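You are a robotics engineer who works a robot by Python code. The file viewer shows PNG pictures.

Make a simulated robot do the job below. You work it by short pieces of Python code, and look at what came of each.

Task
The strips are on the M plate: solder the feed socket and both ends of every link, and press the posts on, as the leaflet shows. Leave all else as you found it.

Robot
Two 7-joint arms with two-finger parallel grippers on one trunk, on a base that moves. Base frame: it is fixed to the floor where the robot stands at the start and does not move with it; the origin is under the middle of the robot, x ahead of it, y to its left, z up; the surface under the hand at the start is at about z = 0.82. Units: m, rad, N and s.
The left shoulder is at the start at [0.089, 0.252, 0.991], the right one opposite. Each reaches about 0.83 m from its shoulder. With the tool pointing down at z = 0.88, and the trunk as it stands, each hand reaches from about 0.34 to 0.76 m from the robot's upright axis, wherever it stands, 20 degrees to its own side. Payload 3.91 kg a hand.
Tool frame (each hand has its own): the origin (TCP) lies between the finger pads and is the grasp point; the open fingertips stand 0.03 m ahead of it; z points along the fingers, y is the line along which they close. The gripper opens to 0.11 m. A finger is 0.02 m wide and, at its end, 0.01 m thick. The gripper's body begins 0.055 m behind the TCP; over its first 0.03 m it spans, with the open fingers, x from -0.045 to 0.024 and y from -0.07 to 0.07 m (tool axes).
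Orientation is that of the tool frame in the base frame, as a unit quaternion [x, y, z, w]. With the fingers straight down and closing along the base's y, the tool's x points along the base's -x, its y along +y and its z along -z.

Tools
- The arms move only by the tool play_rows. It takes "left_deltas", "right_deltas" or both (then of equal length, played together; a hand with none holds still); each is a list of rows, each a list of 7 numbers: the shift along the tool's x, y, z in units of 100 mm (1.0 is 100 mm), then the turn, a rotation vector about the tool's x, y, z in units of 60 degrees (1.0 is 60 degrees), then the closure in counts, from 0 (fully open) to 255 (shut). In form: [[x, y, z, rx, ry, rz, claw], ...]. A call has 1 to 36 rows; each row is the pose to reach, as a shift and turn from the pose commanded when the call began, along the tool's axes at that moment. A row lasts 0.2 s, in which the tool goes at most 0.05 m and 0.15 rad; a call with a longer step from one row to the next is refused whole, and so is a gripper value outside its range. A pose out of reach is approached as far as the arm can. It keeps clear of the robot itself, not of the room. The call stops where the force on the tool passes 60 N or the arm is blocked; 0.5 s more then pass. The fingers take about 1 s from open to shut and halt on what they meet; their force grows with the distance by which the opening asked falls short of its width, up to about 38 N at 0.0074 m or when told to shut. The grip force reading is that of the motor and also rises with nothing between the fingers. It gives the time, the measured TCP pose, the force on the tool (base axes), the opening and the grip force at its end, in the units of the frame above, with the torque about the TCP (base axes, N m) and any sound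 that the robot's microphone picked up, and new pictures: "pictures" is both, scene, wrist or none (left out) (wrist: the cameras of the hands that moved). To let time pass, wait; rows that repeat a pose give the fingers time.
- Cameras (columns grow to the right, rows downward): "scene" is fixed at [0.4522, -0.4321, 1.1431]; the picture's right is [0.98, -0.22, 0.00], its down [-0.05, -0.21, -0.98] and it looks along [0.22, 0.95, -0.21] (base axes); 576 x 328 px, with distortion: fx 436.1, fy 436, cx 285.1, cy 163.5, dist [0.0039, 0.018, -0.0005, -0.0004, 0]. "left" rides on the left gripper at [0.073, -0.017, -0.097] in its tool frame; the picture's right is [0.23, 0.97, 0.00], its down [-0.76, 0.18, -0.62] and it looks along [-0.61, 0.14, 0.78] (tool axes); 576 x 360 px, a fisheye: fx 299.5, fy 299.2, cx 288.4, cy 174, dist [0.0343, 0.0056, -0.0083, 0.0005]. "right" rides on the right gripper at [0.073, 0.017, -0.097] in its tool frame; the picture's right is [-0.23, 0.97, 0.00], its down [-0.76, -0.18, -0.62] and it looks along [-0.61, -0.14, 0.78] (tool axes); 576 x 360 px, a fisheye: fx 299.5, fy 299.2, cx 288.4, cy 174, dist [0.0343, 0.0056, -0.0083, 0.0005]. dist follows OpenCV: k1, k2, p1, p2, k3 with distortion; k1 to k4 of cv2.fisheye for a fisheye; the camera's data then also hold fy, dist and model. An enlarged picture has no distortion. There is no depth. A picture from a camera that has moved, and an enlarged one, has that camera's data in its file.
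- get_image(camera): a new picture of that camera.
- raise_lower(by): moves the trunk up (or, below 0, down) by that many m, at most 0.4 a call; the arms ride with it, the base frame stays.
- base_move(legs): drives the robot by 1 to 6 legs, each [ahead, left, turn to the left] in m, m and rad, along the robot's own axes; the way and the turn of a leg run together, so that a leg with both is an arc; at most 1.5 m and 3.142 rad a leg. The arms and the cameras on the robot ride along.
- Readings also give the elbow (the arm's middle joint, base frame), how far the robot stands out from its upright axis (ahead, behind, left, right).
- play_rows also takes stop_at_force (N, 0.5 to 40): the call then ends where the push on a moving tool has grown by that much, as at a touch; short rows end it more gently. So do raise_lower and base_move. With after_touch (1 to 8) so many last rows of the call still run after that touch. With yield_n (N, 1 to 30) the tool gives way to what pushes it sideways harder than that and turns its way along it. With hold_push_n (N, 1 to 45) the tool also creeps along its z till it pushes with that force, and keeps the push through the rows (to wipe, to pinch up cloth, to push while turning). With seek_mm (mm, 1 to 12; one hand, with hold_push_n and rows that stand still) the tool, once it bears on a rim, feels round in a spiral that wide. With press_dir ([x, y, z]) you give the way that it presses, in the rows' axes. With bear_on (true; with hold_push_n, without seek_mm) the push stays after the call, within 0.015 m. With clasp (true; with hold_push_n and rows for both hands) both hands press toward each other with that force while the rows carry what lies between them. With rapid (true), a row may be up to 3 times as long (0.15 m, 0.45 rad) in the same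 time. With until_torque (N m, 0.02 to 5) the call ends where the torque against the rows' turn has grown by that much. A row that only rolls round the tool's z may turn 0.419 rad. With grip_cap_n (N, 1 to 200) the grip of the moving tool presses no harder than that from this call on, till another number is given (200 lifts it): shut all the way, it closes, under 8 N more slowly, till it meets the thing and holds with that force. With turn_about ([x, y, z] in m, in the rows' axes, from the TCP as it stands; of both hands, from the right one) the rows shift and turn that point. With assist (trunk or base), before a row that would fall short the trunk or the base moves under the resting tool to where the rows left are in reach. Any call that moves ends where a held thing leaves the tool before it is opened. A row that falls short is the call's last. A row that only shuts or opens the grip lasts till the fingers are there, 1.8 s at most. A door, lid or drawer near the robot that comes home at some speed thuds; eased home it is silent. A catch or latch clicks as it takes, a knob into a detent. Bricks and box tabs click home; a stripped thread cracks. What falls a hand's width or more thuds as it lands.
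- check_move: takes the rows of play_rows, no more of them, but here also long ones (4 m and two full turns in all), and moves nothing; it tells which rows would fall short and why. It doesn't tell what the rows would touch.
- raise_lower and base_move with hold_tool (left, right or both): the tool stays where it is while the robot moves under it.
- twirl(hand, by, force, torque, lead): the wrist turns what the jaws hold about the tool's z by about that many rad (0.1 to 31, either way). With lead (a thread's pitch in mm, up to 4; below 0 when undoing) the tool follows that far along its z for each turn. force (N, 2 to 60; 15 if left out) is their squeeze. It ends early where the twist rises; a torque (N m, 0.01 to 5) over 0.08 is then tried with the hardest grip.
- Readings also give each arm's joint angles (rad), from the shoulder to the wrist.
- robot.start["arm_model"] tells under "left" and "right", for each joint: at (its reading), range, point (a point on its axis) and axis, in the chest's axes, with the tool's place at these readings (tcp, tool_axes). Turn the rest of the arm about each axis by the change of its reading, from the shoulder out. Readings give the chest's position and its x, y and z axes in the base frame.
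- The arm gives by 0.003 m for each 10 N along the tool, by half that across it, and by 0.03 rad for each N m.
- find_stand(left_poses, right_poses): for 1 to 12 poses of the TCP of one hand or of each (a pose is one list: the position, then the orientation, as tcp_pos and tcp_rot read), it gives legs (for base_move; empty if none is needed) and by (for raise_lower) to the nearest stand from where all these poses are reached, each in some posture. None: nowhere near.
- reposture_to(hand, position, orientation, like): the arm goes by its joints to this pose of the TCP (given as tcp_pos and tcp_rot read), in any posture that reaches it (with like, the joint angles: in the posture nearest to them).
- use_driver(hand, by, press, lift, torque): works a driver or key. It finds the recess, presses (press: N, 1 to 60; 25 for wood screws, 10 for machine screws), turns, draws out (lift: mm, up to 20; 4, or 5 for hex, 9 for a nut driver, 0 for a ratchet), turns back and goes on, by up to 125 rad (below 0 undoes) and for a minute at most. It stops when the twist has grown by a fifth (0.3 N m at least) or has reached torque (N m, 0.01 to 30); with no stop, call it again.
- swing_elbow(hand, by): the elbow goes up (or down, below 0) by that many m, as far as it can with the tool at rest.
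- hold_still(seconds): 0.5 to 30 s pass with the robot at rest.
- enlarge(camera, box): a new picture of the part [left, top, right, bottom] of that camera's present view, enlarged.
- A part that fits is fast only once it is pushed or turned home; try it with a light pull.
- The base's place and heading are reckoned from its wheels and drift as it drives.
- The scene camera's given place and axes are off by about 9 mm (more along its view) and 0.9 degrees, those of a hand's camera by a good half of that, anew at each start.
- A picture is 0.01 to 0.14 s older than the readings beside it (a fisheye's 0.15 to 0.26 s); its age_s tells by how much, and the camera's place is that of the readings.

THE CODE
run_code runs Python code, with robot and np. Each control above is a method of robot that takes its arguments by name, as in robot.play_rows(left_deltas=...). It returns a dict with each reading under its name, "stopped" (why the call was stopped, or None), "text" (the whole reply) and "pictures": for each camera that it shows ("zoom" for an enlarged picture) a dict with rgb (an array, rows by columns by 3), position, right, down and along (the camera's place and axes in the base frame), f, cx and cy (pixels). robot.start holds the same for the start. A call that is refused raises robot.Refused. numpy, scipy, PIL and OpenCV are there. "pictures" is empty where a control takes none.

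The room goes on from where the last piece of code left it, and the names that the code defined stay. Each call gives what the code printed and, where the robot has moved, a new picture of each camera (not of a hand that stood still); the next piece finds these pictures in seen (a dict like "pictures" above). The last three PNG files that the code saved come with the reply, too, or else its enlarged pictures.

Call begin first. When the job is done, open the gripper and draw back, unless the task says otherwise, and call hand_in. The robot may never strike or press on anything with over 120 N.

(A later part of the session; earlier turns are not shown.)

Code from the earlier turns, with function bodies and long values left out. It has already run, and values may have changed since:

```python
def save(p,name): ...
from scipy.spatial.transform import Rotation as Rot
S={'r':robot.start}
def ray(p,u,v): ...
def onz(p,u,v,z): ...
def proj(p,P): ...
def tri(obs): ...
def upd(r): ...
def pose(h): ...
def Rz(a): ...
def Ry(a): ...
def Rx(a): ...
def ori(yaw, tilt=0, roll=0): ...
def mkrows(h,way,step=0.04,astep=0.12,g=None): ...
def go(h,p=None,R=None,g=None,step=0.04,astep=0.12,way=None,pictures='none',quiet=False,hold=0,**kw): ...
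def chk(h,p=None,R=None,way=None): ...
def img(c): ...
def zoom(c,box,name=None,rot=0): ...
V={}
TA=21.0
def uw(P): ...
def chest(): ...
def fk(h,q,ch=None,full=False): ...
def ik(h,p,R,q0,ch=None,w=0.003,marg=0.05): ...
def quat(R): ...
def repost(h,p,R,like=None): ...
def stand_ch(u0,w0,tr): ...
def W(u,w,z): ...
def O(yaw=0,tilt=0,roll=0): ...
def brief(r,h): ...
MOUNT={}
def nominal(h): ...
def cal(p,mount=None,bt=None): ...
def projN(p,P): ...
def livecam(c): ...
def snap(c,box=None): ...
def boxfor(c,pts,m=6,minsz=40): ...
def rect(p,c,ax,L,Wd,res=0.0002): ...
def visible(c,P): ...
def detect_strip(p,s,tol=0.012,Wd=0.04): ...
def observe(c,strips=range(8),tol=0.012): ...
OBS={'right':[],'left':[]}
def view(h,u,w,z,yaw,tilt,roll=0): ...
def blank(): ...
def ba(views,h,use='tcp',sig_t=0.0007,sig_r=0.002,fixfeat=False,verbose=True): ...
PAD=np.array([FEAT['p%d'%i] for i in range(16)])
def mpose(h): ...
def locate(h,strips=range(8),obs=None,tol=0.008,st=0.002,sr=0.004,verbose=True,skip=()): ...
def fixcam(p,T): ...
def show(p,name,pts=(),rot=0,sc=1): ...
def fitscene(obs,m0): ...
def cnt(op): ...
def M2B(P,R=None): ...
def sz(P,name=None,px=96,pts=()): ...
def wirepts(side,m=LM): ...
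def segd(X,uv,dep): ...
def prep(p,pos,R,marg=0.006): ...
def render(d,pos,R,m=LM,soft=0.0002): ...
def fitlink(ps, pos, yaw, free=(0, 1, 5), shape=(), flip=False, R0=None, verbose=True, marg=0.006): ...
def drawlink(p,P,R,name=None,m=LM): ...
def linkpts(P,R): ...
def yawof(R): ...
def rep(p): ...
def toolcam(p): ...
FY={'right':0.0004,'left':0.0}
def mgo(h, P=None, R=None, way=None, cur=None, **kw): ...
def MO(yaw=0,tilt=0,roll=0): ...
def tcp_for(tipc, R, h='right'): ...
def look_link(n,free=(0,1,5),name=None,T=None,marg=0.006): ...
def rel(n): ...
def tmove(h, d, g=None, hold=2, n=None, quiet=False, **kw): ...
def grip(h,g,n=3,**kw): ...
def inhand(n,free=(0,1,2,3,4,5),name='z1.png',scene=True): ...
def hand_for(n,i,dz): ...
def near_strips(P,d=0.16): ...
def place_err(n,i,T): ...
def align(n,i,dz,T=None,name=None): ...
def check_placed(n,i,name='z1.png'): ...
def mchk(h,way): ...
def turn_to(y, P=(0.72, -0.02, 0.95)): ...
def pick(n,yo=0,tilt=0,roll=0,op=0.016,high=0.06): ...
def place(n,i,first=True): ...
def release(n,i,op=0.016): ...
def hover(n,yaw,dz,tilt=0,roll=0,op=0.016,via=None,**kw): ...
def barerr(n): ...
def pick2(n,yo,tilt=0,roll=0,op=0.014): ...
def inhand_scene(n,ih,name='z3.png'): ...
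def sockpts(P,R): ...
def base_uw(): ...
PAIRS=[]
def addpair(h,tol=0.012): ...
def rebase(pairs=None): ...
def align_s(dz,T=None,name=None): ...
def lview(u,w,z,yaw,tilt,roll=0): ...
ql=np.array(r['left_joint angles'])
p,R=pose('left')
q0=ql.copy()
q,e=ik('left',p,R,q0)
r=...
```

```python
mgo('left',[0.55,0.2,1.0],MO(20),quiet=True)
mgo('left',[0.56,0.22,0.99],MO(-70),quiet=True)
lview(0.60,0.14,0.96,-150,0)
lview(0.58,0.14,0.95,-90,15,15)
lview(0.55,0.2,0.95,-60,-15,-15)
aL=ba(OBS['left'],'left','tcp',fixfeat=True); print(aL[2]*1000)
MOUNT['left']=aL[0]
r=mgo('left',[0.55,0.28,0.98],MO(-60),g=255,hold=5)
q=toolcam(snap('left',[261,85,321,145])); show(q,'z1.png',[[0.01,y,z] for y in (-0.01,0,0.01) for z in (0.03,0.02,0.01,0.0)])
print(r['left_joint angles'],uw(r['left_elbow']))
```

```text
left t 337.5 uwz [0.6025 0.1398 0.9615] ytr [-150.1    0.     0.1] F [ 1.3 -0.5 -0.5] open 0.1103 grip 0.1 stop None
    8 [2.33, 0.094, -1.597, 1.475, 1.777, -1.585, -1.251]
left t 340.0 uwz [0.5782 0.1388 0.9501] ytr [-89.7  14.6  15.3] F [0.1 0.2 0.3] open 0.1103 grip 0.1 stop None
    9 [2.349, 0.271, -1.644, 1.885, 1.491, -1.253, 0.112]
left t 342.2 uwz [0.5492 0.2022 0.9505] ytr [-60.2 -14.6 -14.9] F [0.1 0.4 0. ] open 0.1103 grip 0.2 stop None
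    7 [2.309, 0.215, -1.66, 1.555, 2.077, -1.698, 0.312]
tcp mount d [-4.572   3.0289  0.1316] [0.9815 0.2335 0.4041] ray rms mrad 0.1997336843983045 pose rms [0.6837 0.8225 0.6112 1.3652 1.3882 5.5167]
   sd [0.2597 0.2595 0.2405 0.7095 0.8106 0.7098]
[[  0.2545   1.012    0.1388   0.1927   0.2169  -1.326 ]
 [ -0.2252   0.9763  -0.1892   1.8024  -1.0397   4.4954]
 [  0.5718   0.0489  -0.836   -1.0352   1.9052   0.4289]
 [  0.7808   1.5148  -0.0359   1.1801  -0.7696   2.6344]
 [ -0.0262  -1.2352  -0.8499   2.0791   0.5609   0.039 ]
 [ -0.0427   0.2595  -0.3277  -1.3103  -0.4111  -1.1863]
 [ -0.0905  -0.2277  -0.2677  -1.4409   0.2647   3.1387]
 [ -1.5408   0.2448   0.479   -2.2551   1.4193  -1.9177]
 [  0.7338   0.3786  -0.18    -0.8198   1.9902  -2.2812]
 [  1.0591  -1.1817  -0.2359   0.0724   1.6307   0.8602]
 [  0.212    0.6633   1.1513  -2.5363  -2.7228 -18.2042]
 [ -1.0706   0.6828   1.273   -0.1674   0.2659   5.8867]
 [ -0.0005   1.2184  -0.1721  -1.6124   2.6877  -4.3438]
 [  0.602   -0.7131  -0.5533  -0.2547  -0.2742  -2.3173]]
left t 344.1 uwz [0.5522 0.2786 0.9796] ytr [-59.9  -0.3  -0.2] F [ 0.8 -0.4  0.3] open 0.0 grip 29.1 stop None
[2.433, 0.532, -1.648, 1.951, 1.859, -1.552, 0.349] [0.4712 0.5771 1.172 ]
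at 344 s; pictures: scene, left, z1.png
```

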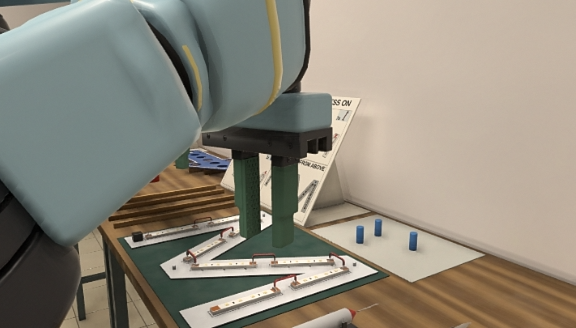

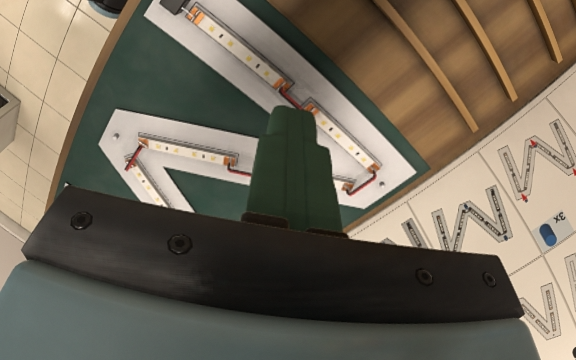

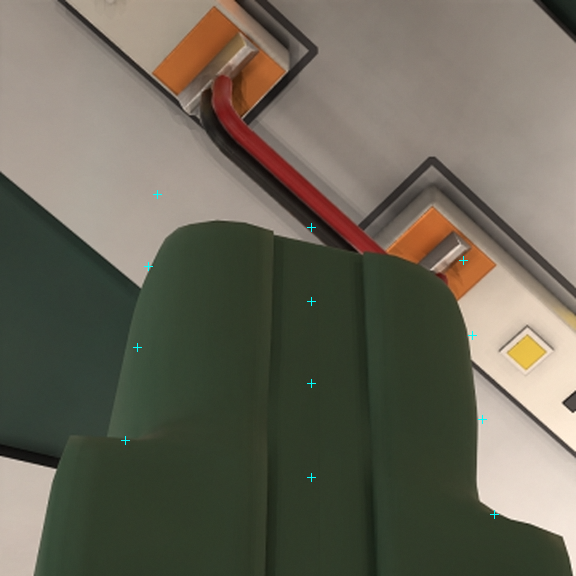

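```python
FY['left']=0.0005
grip('left',cnt(0.05),2)
OUT={0:0,1:180,2:0,3:90,4:270,5:28,6:208,7:90,8:270,9:152,10:332,11:90,12:270,13:0,14:180}
def dirv(az,el): return np.array([np.cos(np.radians(az))*np.cos(np.radians(el)),np.sin(np.radians(az))*np.cos(np.radians(el)),np.sin(np.radians(el))])
def ikm(h,P,R,q0,ch): return ik(h,Rz(TA)@P,Rz(TA)@R,q0,ch)
qRf=np.array([2.3,0.5,-1.55,1.9,1.85,-1.6,0.0]); qLn=np.array([2.3,0.5,-1.55,1.9,1.6,-1.1,0.0])
for (u0,w0,tr) in [(0.09,0.1,0.1),(0.06,0.08,0.1)]:
  ch=stand_ch(u0,w0,tr); print(u0,w0,tr)
  for j in (0,3,8,12,14):
    for azi,azp in ((250,110),(225,135)):
        Ri=MO(azi-180,0); Pi=PAD[j]+dirv(azi,45)*0.145+[0,0,0.012]
        qi,ei=ikm('right',Pi,Ri,qRf,ch)
        Rp=MO(azp,-40); Pp=PAD[j]+dirv(azp,50)*0.137
        qp,ep=ikm('left',Pp,Rp,qLn*[1,1,1,1,1,1,0]+[0,0,0,0,0,0,-2.5],ch)
        Rp2=MO(azp-180,40); qp2,ep2=ikm('left',Pp,Rp2,qLn,ch)
        print(j,azi,np.round(qi,2),round(ei*1000),'|',np.round(qp,2),round(ep*1000),'|',round(qp2[6],2),round(ep2*1000))
print(S['r']['right_joint angles'])
```

```text
left t 345.1 uwz [0.5522 0.2786 0.9795] ytr [-59.9  -0.3  -0.2] F [0.4 0.1 0.7] open 0.05 grip 0.1 stop None
0.09 0.1 0.1
0 250 [ 2.32  0.07 -1.6   1.94  1.76 -1.49  0.63] 0 | [ 1.07  0.72 -0.07  2.46  1.62 -1.96 -2.95] 68 | -0.43 13
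0 225 [ 2.37 -0.03 -1.61  1.95  1.8  -1.43  1.17] 0 | [ 0.93  1.08 -0.18  2.46  1.58 -1.48 -2.95] 79 | 0.05 78
3 250 [ 2.25 -0.05 -1.64  1.05  1.73 -1.57 -0.12] 0 | [ 2.77  0.87 -2.52  2.03  1.41 -0.3  -2.95] 74 | -0.65 0
3 225 [ 2.27 -0.07 -1.66  1.18  1.76 -1.55  0.45] 0 | [ 2.15  1.1  -1.65  2.06  1.43 -0.85 -2.91] 0 | 0.22 0
8 250 [ 2.3   0.65 -1.6   2.26  1.74 -1.54  0.39] 0 | [ 2.14  0.85 -1.63  2.46  1.24 -0.9  -2.63] 0 | 0.49 0
8 225 [ 2.34  0.56 -1.62  2.34  1.77 -1.49  0.99] 0 | [ 2.15  0.54 -1.57  2.46  1.08 -1.3  -1.93] 38 | 1.16 38
12 250 [ 2.26  0.77 -1.65  1.58  1.68 -1.6  -0.42] 0 | [ 2.26  0.26 -1.79  1.58  1.57 -0.69 -2.95] 13 | 0.03 0
12 225 [ 2.27  0.8  -1.65  1.75  1.69 -1.59  0.16] 0 | [ 2.17  0.19 -1.66  1.71  1.09 -1.   -2.23] 0 | 0.86 0
14 250 [ 2.28  1.03 -1.61  2.12  1.7  -1.61 -0.13] 0 | [ 2.15  0.35 -1.63  2.01  1.23 -0.89 -2.57] 0 | 0.54 0
14 225 [ 2.3   1.02 -1.62  2.26  1.72 -1.6   0.45] 0 | [ 2.15  0.17 -1.62  2.12  0.92 -1.27 -1.86] 0 | 1.19 0
0.06 0.08 0.1
0 250 [ 2.31  0.02 -1.61  1.79  1.76 -1.5   0.54] 0 | [ 2.92  1.23 -2.52  2.46  1.44 -0.68 -2.95] 67 | -0.47 0
0 225 [ 2.36 -0.07 -1.62  1.81  1.8  -1.45  1.07] 0 | [ 1.74  1.46 -1.17  2.46  1.6  -1.01 -2.95] 54 | 0.06 53
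3 250 [ 2.23 -0.21 -1.65  0.73  1.73 -1.59 -0.28] 0 | [ 2.74  0.86 -2.52  1.95  1.38 -0.27 -2.95] 86 | -0.76 0
3 225 [ 2.25 -0.19 -1.66  0.91  1.75 -1.57  0.31] 0 | [ 2.51  1.02 -2.1   1.96  1.56 -0.63 -2.95] 8 | 0.08 0
8 250 [ 2.29  0.57 -1.61  2.13  1.73 -1.54  0.33] 0 | [ 2.15  0.91 -1.63  2.38  1.35 -0.86 -2.81] 0 | 0.32 0
8 225 [ 2.33  0.5  -1.62  2.22  1.76 -1.5   0.92] 0 | [ 2.13  0.68 -1.58  2.46  1.06 -1.21 -2.06] 26 | 1.04 26
12 250 [ 2.25  0.66 -1.65  1.42  1.68 -1.59 -0.46] 0 | [ 2.28  0.28 -1.84  1.55  1.57 -0.65 -2.95] 26 | -0.11 0
12 225 [ 2.27  0.7  -1.66  1.61  1.69 -1.58  0.12] 0 | [ 2.17  0.23 -1.67  1.65  1.15 -0.95 -2.34] 0 | 0.76 0
14 250 [ 2.27  0.92 -1.62  2.01  1.69 -1.6  -0.14] 0 | [ 2.15  0.41 -1.63  1.95  1.32 -0.86 -2.71] 0 | 0.41 0
14 225 [ 2.29  0.92 -1.63  2.14  1.71 -1.58  0.44] 0 | [ 2.14  0.25 -1.62  2.09  0.94 -1.2  -1.95] 0 | 1.11 0
[2.161, 1.573, -1.134, 2.231, -1.267, 1.943, -2.761]
at 345 s; pictures: scene, left
```

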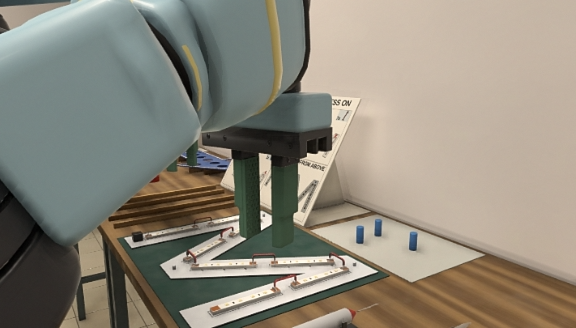

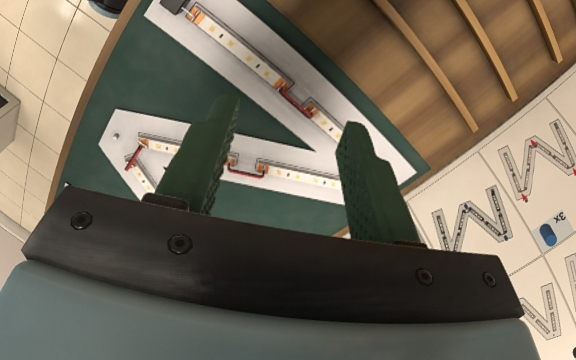

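```python
mgo('left',[0.50,0.45,1.05],MO(-60),quiet=True)
q=np.array([1.75,0.75,-1.2,1.9,-1.27,0.25,-1.6])
P,R,pts=fk('right',q,full=True); print(uw(P),Rz(-TA)@R[:,2],uw(pts[3]),uw(pts[5]))
chk('right',P,R)
```

```text
[0.6728 0.1557 1.0392] [ 0.3497  0.9364 -0.0275] [ 0.4404 -0.2773  0.9927] [ 0.6063 -0.0222  1.0445]
every row is in reach
at 347 s; pictures: scene, left
```

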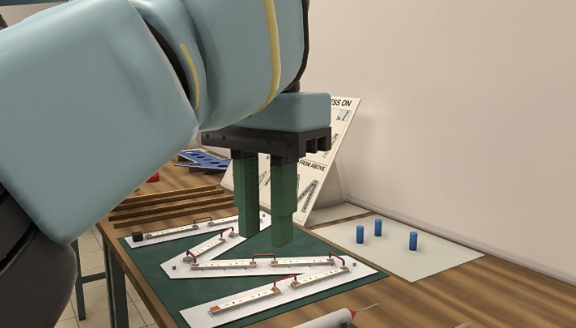

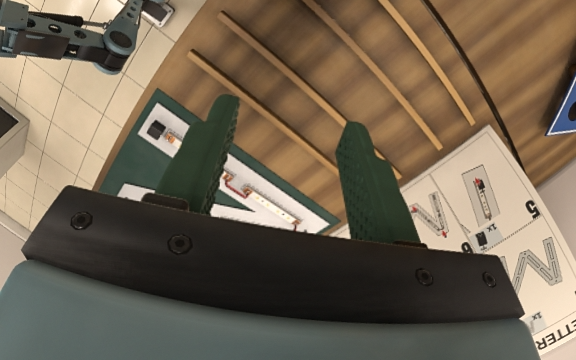

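```python
q=np.array([1.95,1.0,-1.25,1.95,-1.27,0.2,-1.6])
P,R,pts=fk('right',q,full=True); print(uw(P),Rz(-TA)@R[:,2],uw(pts[3]),uw(pts[5]))
r=go('right',P,R); q=np.array(r['right_joint angles']); print(q,uw(r['right_elbow']))
p,R=pose('right'); q2=q.copy(); q2[4]+=np.pi; q2[5]*=-1; q2[6]+=np.pi
q2,e=ik('right',p,R,q2); print(q2,e)
try: r=repost('right',p,R,q2)
except robot.Refused as ex: print('refused',ex)
```

```text
[0.6968 0.051  1.1147] [0.5344 0.8452 0.01  ] [ 0.3945 -0.3361  1.0522] [ 0.5953 -0.1096  1.1128]
right t 350.2 uwz [0.6958 0.0506 1.115 ] ytr [-31.9 -16.2  90.7] F [0.3 0.1 0.2] open 0.0282 grip 0.0 stop None
[ 2.028  1.014 -1.36   1.95  -1.089  0.152 -1.758] [ 0.3933 -0.3392  1.0669]
[ 2.03    1.0112 -1.361   1.9472  2.0529 -0.1498  1.3862] 1.1321488481086863e-06
right t 355.4 uwz [0.6954 0.0505 1.115 ] ytr [-32.  -16.2  90.7] F [-0.3  0.6  0.6] open 0.0282 grip 0.1 stop None
[2.012, 1.012, -1.333, 1.953, 1.977, -0.161, 1.457] [0.4877, -0.1777, 1.065]
at 355 s; pictures: scene, right
```

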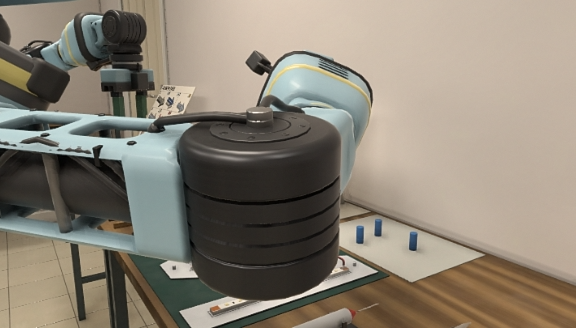

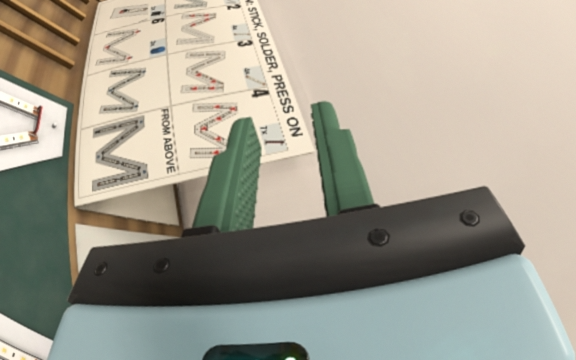

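```python
r=mgo('right',[0.56,0.0,1.03],MO(0)); print(r['right_joint angles'])
r=upd(robot.base_move(legs=[[-0.035,-0.08,0]])); brief(r,'right')
PAIRS.clear()
mgo('right',[0.52,-0.02,0.98],MO(10,-5),hold=3,quiet=True); addpair('right')
mgo('right',[0.56,0.02,0.97],MO(70,0),hold=3,quiet=True); addpair('right')
mgo('right',[0.56,-0.12,0.97],MO(80,0),hold=3,quiet=True); addpair('right')
mgo('left',[0.58,0.26,0.98],MO(-80,0),hold=3,quiet=True); addpair('left')
mgo('left',[0.50,0.28,0.98],MO(-30,0),hold=3,quiet=True); addpair('left')
rebase(); print(S['r']['right_joint angles'],S['r']['left_joint angles'])
blank()
```

```text
right t 358.7 uwz [0.5596 0.0003 1.0313] ytr [ 0.4  0.2 -0.3] F [0.2 0.2 0.9] open 0.0282 grip 0.1 stop None
[2.464, 0.756, -1.552, 1.97, 1.904, -1.71, 1.244]
right t 359.9 uwz [ 0.5262 -0.0839  1.0307] ytr [ 0.2  0.2 -0.2] F [-0.9 -0.2  0.3] open 0.0282 grip 0.0 stop None
  locate right 14 d mm/mrad [-1.6 -0.8  0.4 -1.9  0.9 -1.3] rms 0.13 sd [0.16 0.13 0.16]
  locate right 7 d mm/mrad [ 0.4 -1.5  0.1  0.   0.3 -1.3] rms 0.12 sd [0.49 0.45 0.18]
  locate right 6 d mm/mrad [-0.1  0.5  0.2  0.2  1.2 -1.1] rms 0.11 sd [0.44 0.24 0.31]
  locate left 5 d mm/mrad [ 0.1  0.  -0.1 -0.4 -2.  -3.8] rms 0.08 sd [0.84 0.63 0.26]
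  locate left 12 d mm/mrad [-0.8 -1.  -1.   1.1 -3.1  0.5] rms 0.1 sd [0.21 0.14 0.33]
rebase [-0.001   0.0003 -0.084 ] rms 0.79 base [0.078 0.093 0.574]
[2.231, 0.838, -1.51, 1.93, 1.702, -1.681, -0.279] [2.396, 0.796, -1.646, 2.108, 1.81, -1.58, 0.773]
at 369 s; pictures: scene, right, left, b.png
```

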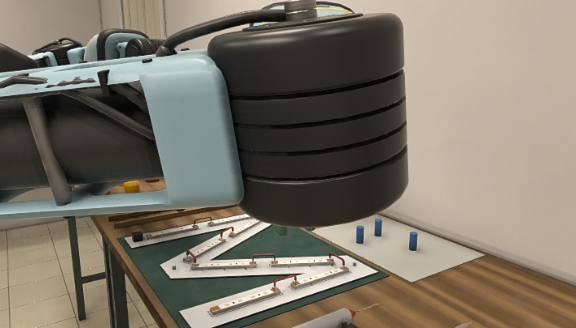

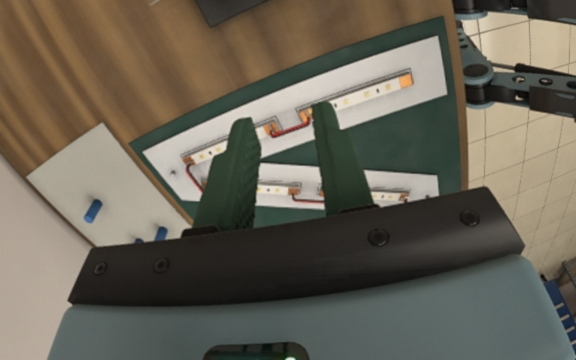

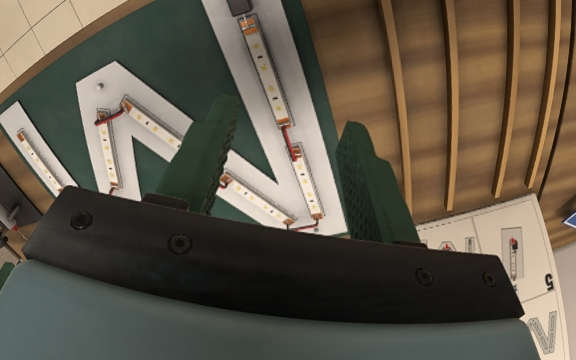

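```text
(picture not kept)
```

```python
tb=[[0.44,-0.34,0.83],[0.44,-0.19,0.83],[0.70,-0.34,0.86],[0.65,-0.19,0.86]]
mgo('right',[0.55,-0.20,1.0],MO(20,-5),g=0,hold=3,quiet=True)
mgo('right',[0.52,-0.25,1.02],MO(10,-3),hold=3,quiet=True); T=locate('right',[5,6,7])
V['T1']=fixcam(snap('right',boxfor('right',tb)),T); show(V['T1'],'z1.png',sc=2)
mgo('right',[0.56,-0.15,0.97],MO(-85,0),hold=3); print(S['r']['right_joint angles'])
V['T2']=snap('right',boxfor('right',tb)); show(V['T2'],'z2.png',sc=2)
```

```text
locate right 4 d mm/mrad [ 0.4  0.5  0.1  0.9 -0.7  0. ] rms 0.04 sd [0.69 0.67 0.96]
right t 376.3 uwz [ 0.5614 -0.1473  0.9693] ytr [-85.    0.2  -0. ] F [-1.  -0.8 -0.5] open 0.1097 grip 0.0 stop None
[2.258, 0.904, -1.588, 1.93, 1.705, -1.642, 2.525]
at 376 s; pictures: scene, right, z1.png, z2.png
```

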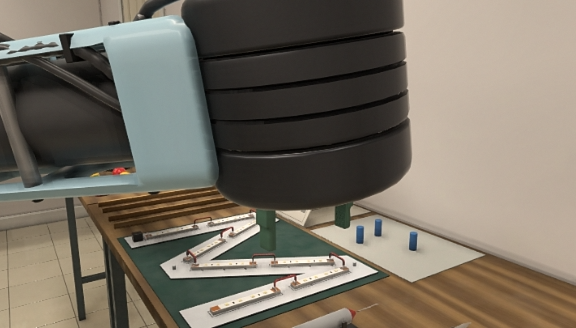

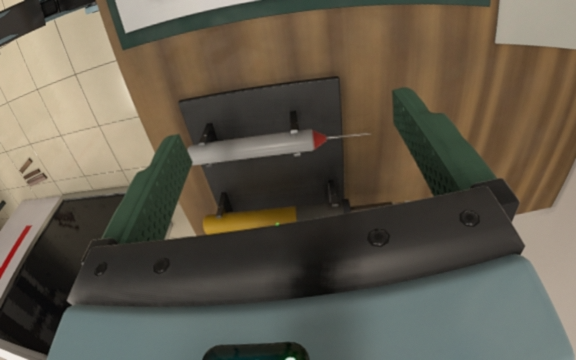

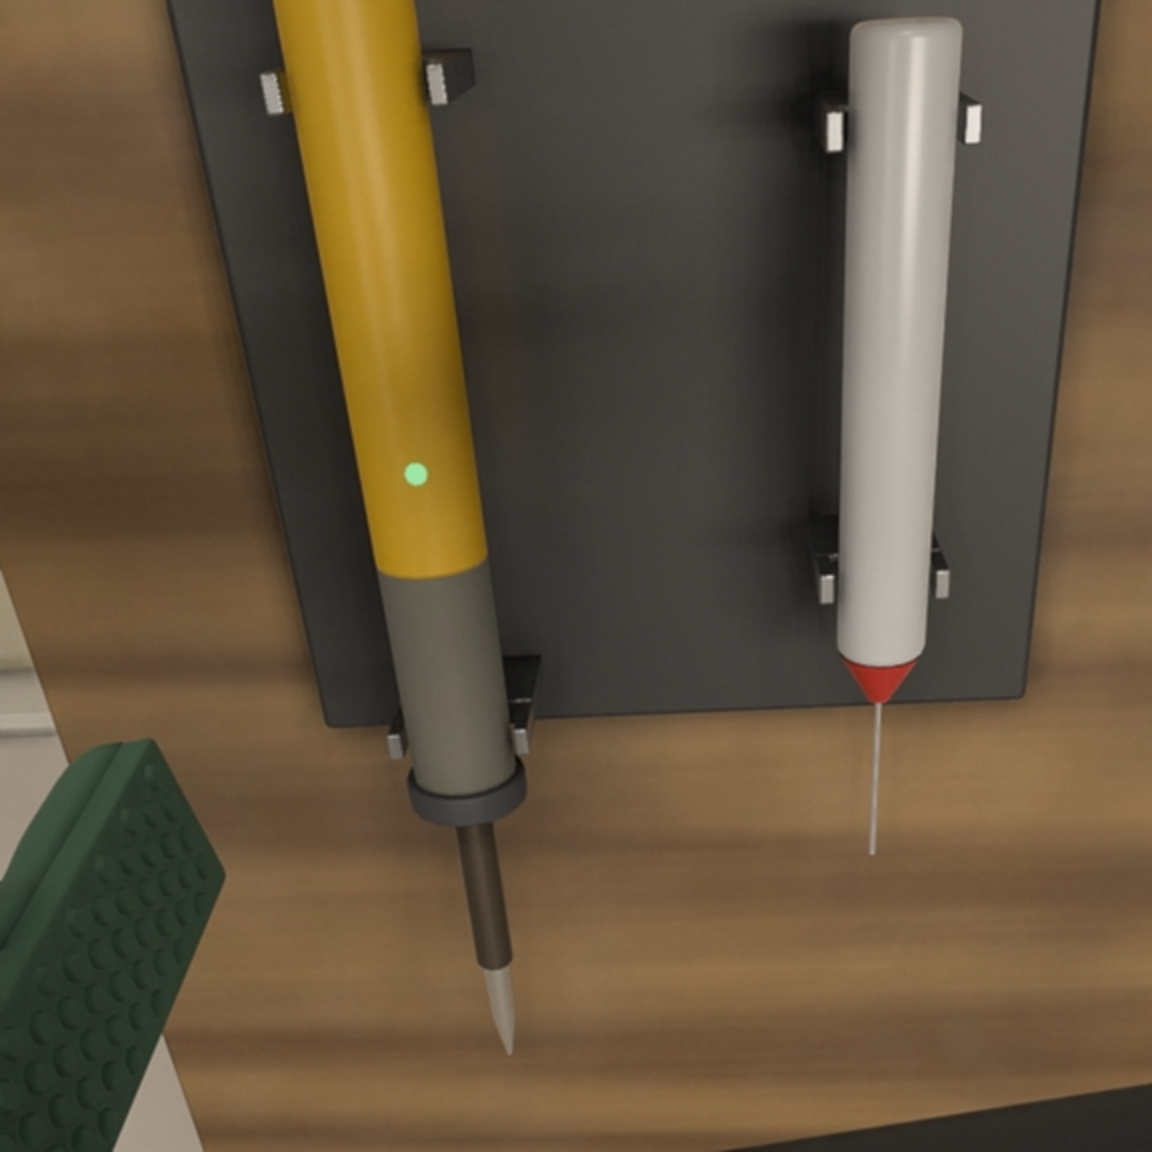

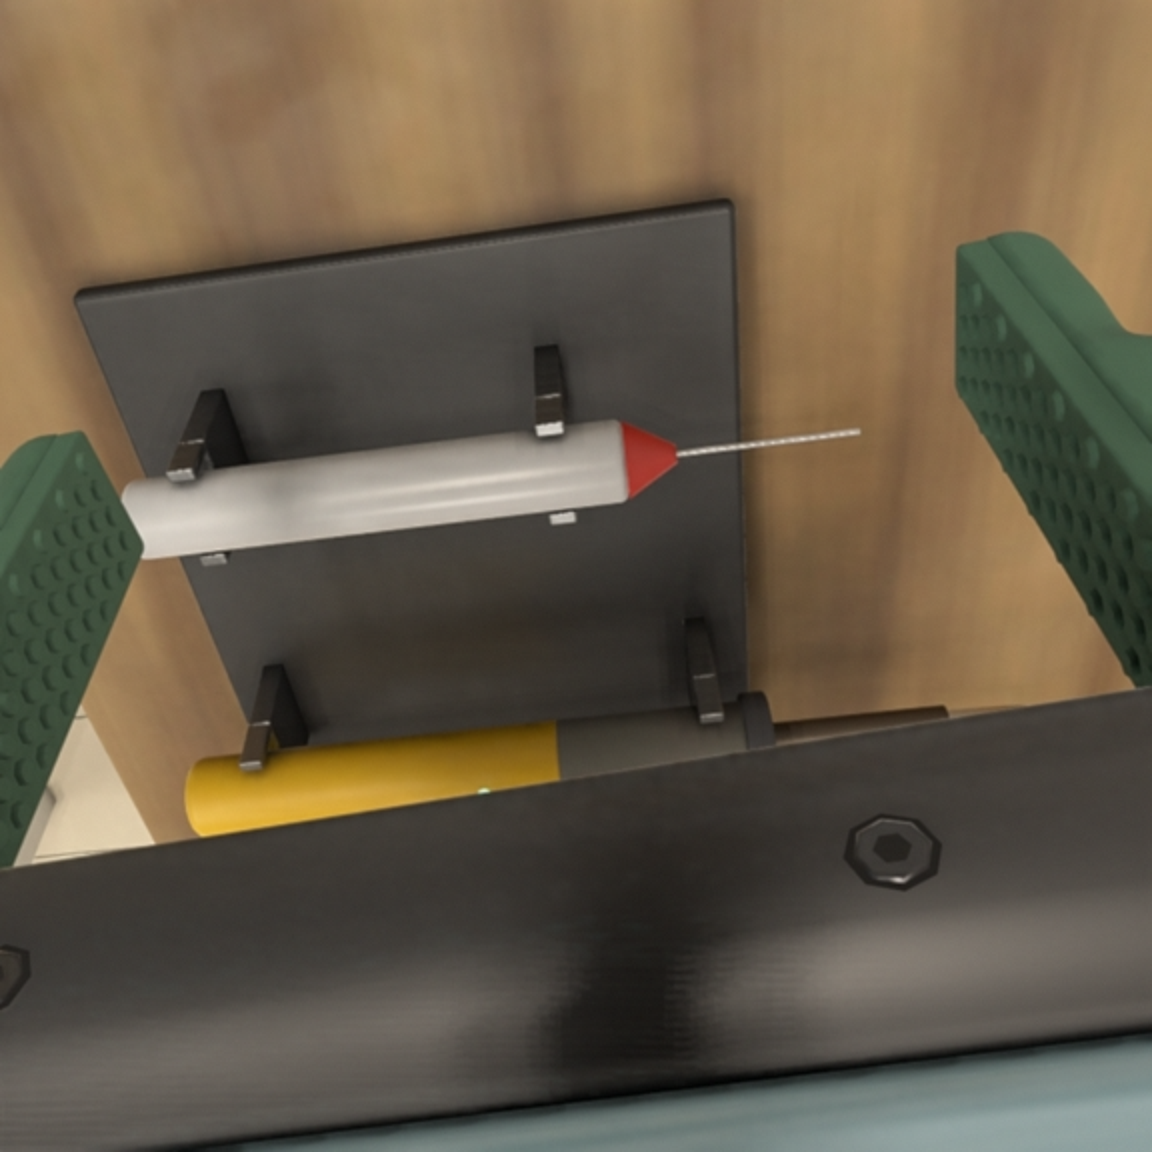

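```python
T1,T2=V['T1'],V['T2']
def h2(x,y): return ((x+0.5)/2-0.5,(y+0.5)/2-0.5)
TP={}
for n,(a,b) in dict(wire=((872,854),(860,432)),cone=((878,701),(678,454)),pf_l=((942,583),(550,429)),pf_r=((826,588),(563,518)),pr_l=((973,123),(181,474)),pr_r=((834,131),(214,559)),
   if_l=((521,740),(711,717)),ir_l=((436,83),(252,766)),led=((415,474),(484,793)),matFL=((1023,696),(732,201))).items():
    X,e=tri([(T1,*h2(*a)),(T2,*h2(*b))]); TP[n]=X; print(n,X,e)
mgo('right',[0.57,-0.27,0.98],MO(-85,0),hold=3)
V['T3']=snap('right',[130,30,450,210]); show(V['T3'],'z1.png',sc=2)
```

```text
wire [ 0.6254 -0.2109  0.8576] [0.19, 0.19]
cone [ 0.5866 -0.2108  0.8573] [0.24, 0.24]
pf_l [ 0.56   -0.1992  0.8595] [0.42, 0.42]
pf_r [ 0.5599 -0.2225  0.8593] [0.36, 0.36]
pr_l [ 0.4795 -0.1989  0.8591] [0.49, 0.49]
pr_r [ 0.4794 -0.2222  0.8592] [0.46, 0.46]
if_l [ 0.5899 -0.2879  0.8617] [0.22, 0.22]
ir_l [ 0.4692 -0.2879  0.8617] [0.61, 0.61]
led [ 0.5297 -0.2999  0.8689] [0.0, 0.0]
matFL [ 0.6047 -0.171   0.8218] [0.12, 0.12]
right t 377.8 uwz [ 0.571  -0.2681  0.9803] ytr [-84.9  -0.    0. ] F [ 0.3 -0.7  0.1] open 0.1097 grip 0.1 stop None
at 378 s; pictures: scene, right, z1.png
```

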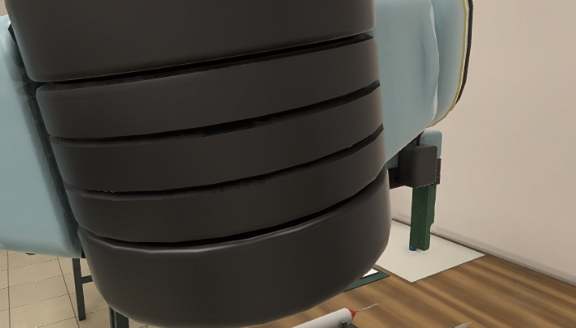

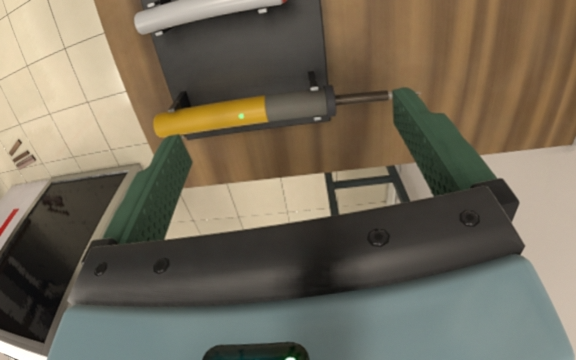

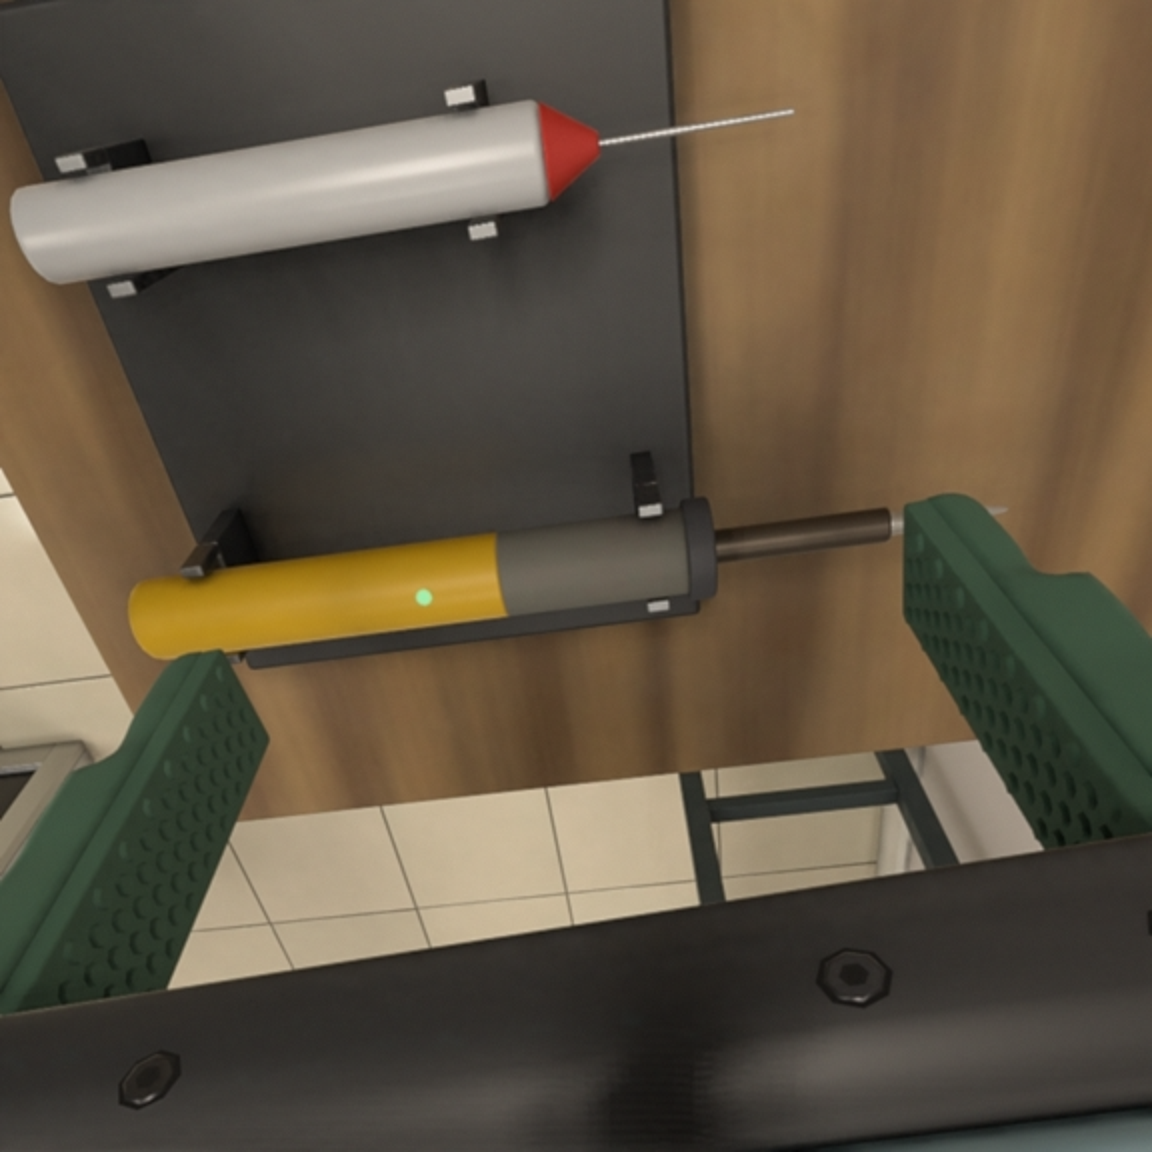

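```python
T3=V['T3']
for n,(a,b) in dict(itip=((510,1055),(1006,510)),if_l=((521,740),(650,510)),if_r=((395,746),(658,606)),ir_l=((436,83),(194,571)),led=((415,474),(424,597)),wire=((872,854),(793,112))).items():
    X,e=tri([(T1,*h2(*a)),(T3,*h2(*b))]); TP[n+'3']=X; print(n,X,e)
print('iron rear',onz(T3,*h2(140,620),0.8585),'collar',onz(T3,*h2(712,548),0.8585),'ir_r',onz(T1,*h2(272,93),0.8617),'pen rear',onz(T3,*h2(28,238),0.8574))
PENW,PENZ=-0.2107,0.8574
mgo('right',[0.542,PENW,0.96],MO(0),g=cnt(0.036),quiet=True)
mgo('right',[0.542,PENW+0.0004*-1,0.905],MO(0),hold=3)
p=snap('right',[200,0,380,200]); show(p,'z1.png',[TP[k] for k in ('pf_l','pf_r','pr_l','pr_r','wire','cone')])
```

```text
itip [ 0.6809 -0.3017  0.8591] [0.16, 0.16]
if_l [ 0.5904 -0.2881  0.8605] [0.15, 0.15]
if_r [ 0.5903 -0.3155  0.8609] [0.1, 0.1]
ir_l [ 0.4689 -0.288   0.8596] [0.16, 0.16]
led [ 0.5298 -0.2999  0.8687] [0.0, 0.0]
wire [ 0.6262 -0.2108  0.8562] [0.14, 0.14]
iron rear [ 0.4478 -0.3006  0.8585] collar [ 0.6059 -0.3019  0.8585] ir_r [ 0.4687 -0.3148  0.8617] pen rear [ 0.4634 -0.21    0.8574]
right t 382.5 uwz [ 0.5433 -0.2114  0.9046] ytr [ 0.3 -0.2 -0.1] F [-0.4 -0.6  0.7] open 0.0414 grip 0.0 stop None
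at 382 s; pictures: scene, right, z1.png
```

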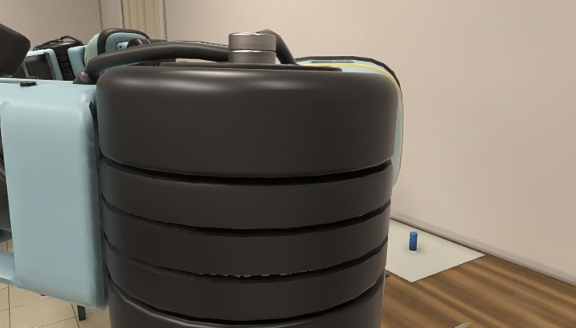

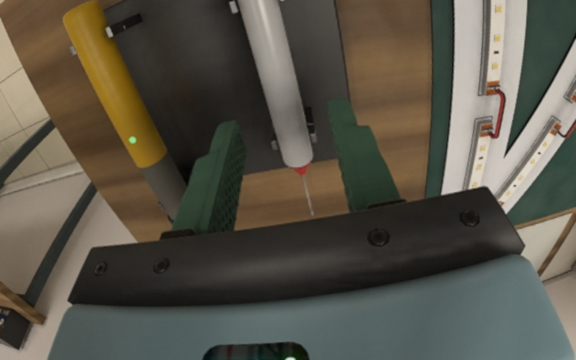

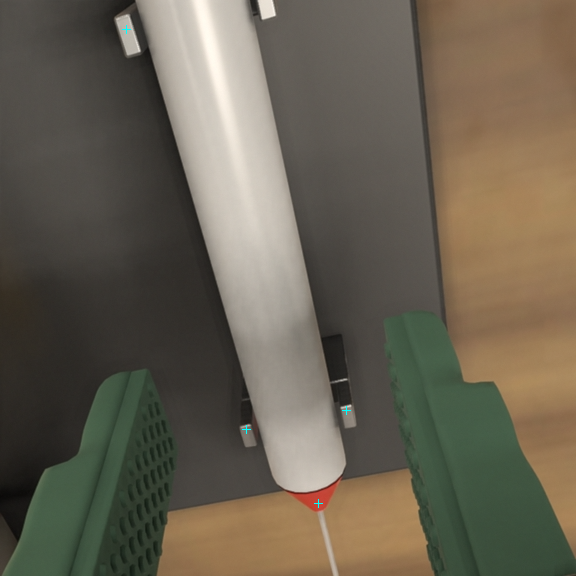

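```python
mgo('right',[0.541,PENW-0.0004,0.873],MO(0),hold=2,step=0.01,stop_at_force=5)
grip('right',255,4,grip_cap_n=25)
PENPICK=mpose('right'); print(PENPICK[0])
tmove('right',[0,0,0.09],n=8)
mgo('right',[0.56,-0.05,1.03],MO(-55),hold=3,pictures='wrist')
t,R=mpose('right'); Rp=PENPICK[1]
pen_in_right=dict(o=Rp.T@(np.array([0.541,PENW,0.857])-PENPICK[0]),d=Rp.T@np.array([1.,0,0])); print(pen_in_right)
o=t+R@pen_in_right['o']; d=R@pen_in_right['d']
Rl=MO(-55,90); tl=o-d*0.056
mchk('left',[(tl-d*0.10,Rl),(tl,Rl)])
```

```text
right t 384.3 uwz [ 0.5421 -0.2109  0.8744] ytr [-0.2  0.2  0.3] F [-0.2  0.2  0.3] open 0.0353 grip 0.0 stop None
right t 386.1 uwz [ 0.5421 -0.2109  0.8745] ytr [-0.2  0.2  0.3] F [-0.6  0.   0.1] open 0.0168 grip 22.1 stop None
[ 0.5408 -0.2114  0.8745]
right t 388.2 uwz [ 0.5427 -0.2102  0.9651] ytr [-0.2  0.2  0.3] F [-0.   0.5 -0.2] open 0.0168 grip 22.0 stop None
right t 390.6 uwz [ 0.5595 -0.0501  1.0272] ytr [-55.    0.1  -0.1] F [ 0.4 -0.1  0.4] open 0.0168 grip 21.7 stop None
{'o': array([-0.0001,  0.0006,  0.0175]), 'd': array([-1.    ,  0.0042,  0.0031])}
left hand would fall short: row 3, 4 (row 3: joint 4 at its end (1 is at the shoulder); short by 0.042 m and 0.314 rad; another posture of the arm reaches the last pose; with assist the robot looks for a place from which the rows are in reach)
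at 391 s; pictures: scene, right
```

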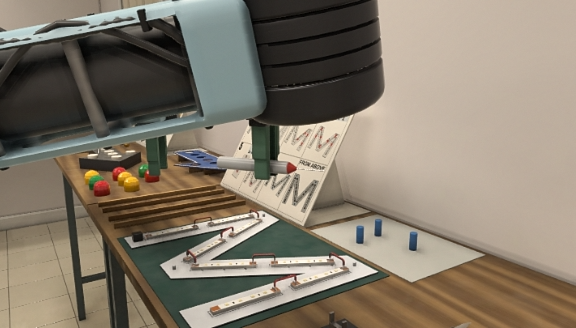

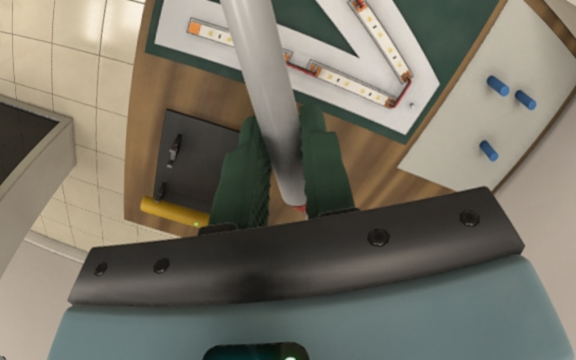

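```python
mgo('right',[0.58,-0.02,1.03],MO(-80),hold=2); print(S['r']['right_joint angles'])
t,R=mpose('right'); o=t+R@pen_in_right['o']; d=R@pen_in_right['d']
Rl=MO(-80,90); tl=o-d*0.056
way=[([0.53,0.22,1.03],MO(-80,45)),(tl-d*0.09,Rl)]
mchk('left',way+[(tl,Rl)])
r=mgo('left',way=way,g=cnt(0.04),hold=3,pictures='wrist'); print(r['left_joint angles'],uw(r['left_elbow']))
```

```text
right t 391.8 uwz [ 0.5826 -0.0189  1.0311] ytr [-79.9   0.1  -0.1] F [-0.  -1.2  0.1] open 0.0168 grip 20.9 stop None
[2.313, 0.518, -1.52, 1.696, 1.789, -1.709, 2.604]
every row is in reach
left t 395.9 uwz [0.5588 0.1252 1.0135] ytr [  39.4   89.7 -119.6] F [ 0.5 -0.4  0.6] open 0.0402 grip 0.1 stop None
[1.41, 0.764, -1.033, 2.007, 2.183, -0.401, -0.986] [0.3493 0.562  0.9597]
at 396 s; pictures: scene, right, left
```

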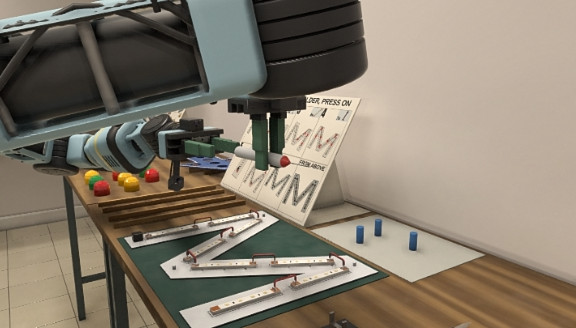

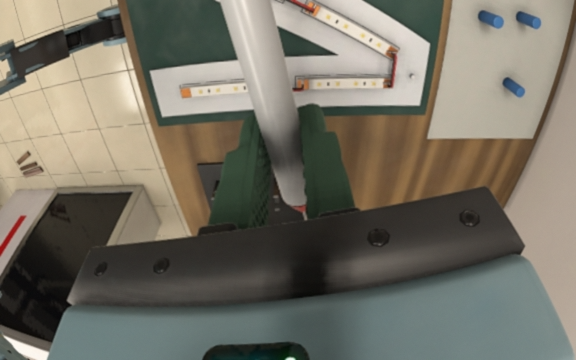

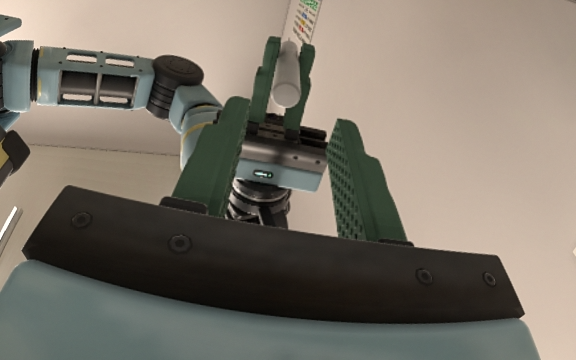

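```python
t,R=mpose('right'); o=t+R@pen_in_right['o']; d=R@pen_in_right['d']
ax=[o+d*s for s in (-0.0775,0.034,0.0456,0.085)]
side=np.cross(d,[0,0,1.]); 
p=snap('left',[235,10,345,130]); show(p,'z1.png',ax+[ax[0]+side*0.009,ax[0]-side*0.009,ax[0]+[0,0,0.009],ax[0]-[0,0,0.009]])
tl,Rl_=mpose('left')
sz(o-d*0.03,'z2.png',150,ax+[tl+Rl_@np.array([x,y,0.03]) for x in(-0.01,0.01) for y in (-0.02,0.02)])
print(Rl_.T@(ax[0]-tl),Rl_.T@d)
```

```text
[ 0.     -0.0013  0.0686] [0.0066 0.0099 0.9999]
at 396 s; pictures: z1.png, z2.png
```

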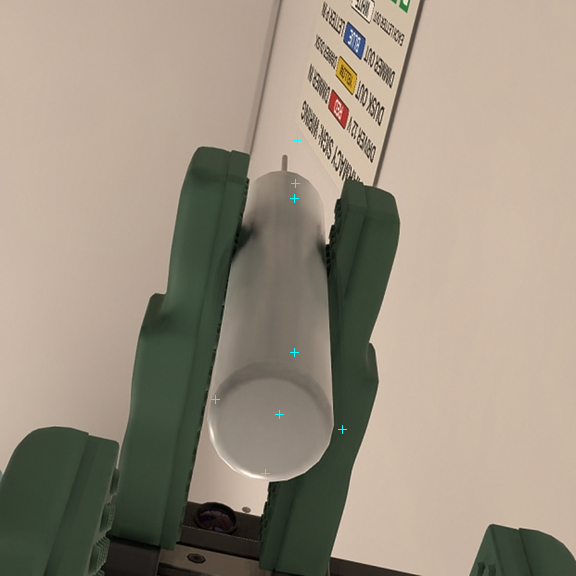

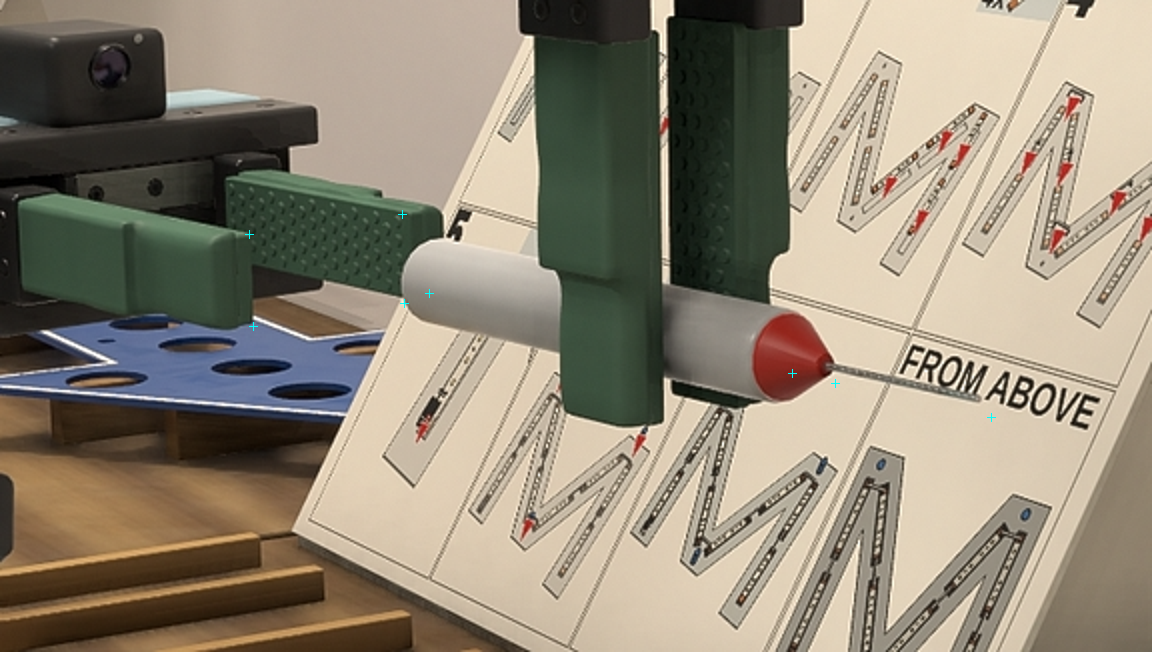

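```python
tl,Rl_=mpose('left'); rear=ax[0]+Rl_@np.array([-0.0013,-0.0012,0])
Rl=Rl_@Rot.from_rotvec([-0.0099,0.0066,0]).as_matrix(); print(Rl.T@d)
goal=rear-Rl@np.array([0,FY['left'],-0.021])
mgo('left',way=[(goal-d*0.07,Rl),(goal,Rl)],step=0.015,hold=2,stop_at_force=5)
tl,Rl_=mpose('left'); print(Rl_.T@(rear-tl))
p=snap('left',[235,60,345,230]); show(p,'z1.png')
```

```text
[-0. -0.  1.]
left t 400.1 uwz [0.5704 0.0381 1.0142] ytr [-121.8   89.7   42.3] F [-0.4 -0.5  1. ] open 0.0402 grip 0.0 stop None
[-0.0007  0.0011 -0.0192]
at 400 s; pictures: scene, left, z1.png
```

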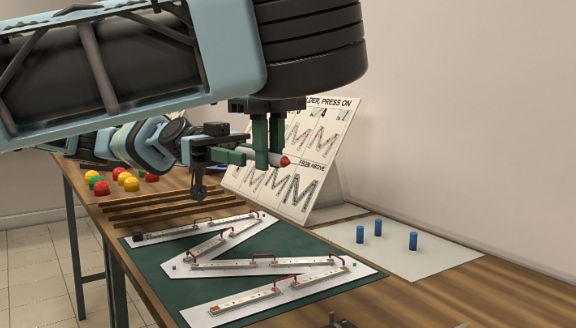

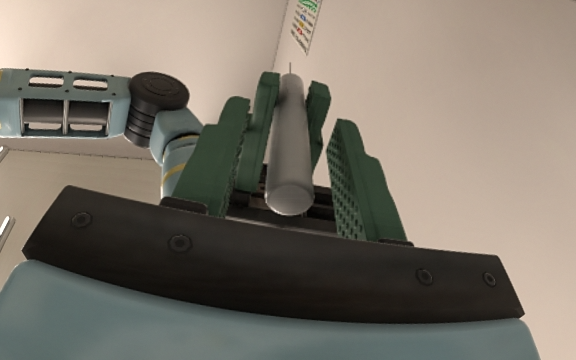

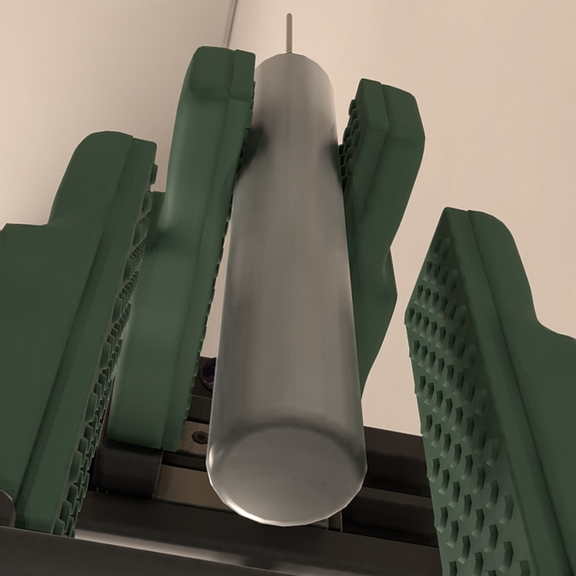

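```python
r=grip('left',255,4,grip_cap_n=30); print(r['right_ft_force'])
if 0.014<r['left_opening']<0.02:
    grip('right',cnt(0.04),4)
    HAND=dict(left=mpose('left'),right=mpose('right'))
    tmove('right',[0,0,0.05],n=5)
    grip('left',255,2,grip_cap_n=200)
    mgo('right',[0.52,-0.2,1.06],MO(-30),quiet=True)
    p=toolcam(snap('left',[260,45,320,105])); show(p,'z1.png')
```

```text
left t 401.9 uwz [0.5729 0.0373 1.0138] ytr [-76.6  89.6  -2.5] F [1.3 1.5 0. ] open 0.0171 grip 26.5 stop None
[-0.8, -0.4, -0.4]
right t 403.1 uwz [ 0.5824 -0.0189  1.0309] ytr [-79.6  -0.   -0.2] F [ 0.3 -0.3 -0.1] open 0.0397 grip 0.0 stop None
right t 404.6 uwz [ 0.5823 -0.0181  1.0795] ytr [-79.6  -0.   -0.2] F [ 0.7 -0.2 -0.1] open 0.0397 grip 0.0 stop None
left t 405.1 uwz [0.5728 0.0372 1.0137] ytr [-68.5  89.5 -10.6] F [ 0.8 -0.1  0.8] open 0.0171 grip 26.3 stop None
at 407 s; pictures: scene, right, left, z1.png
```

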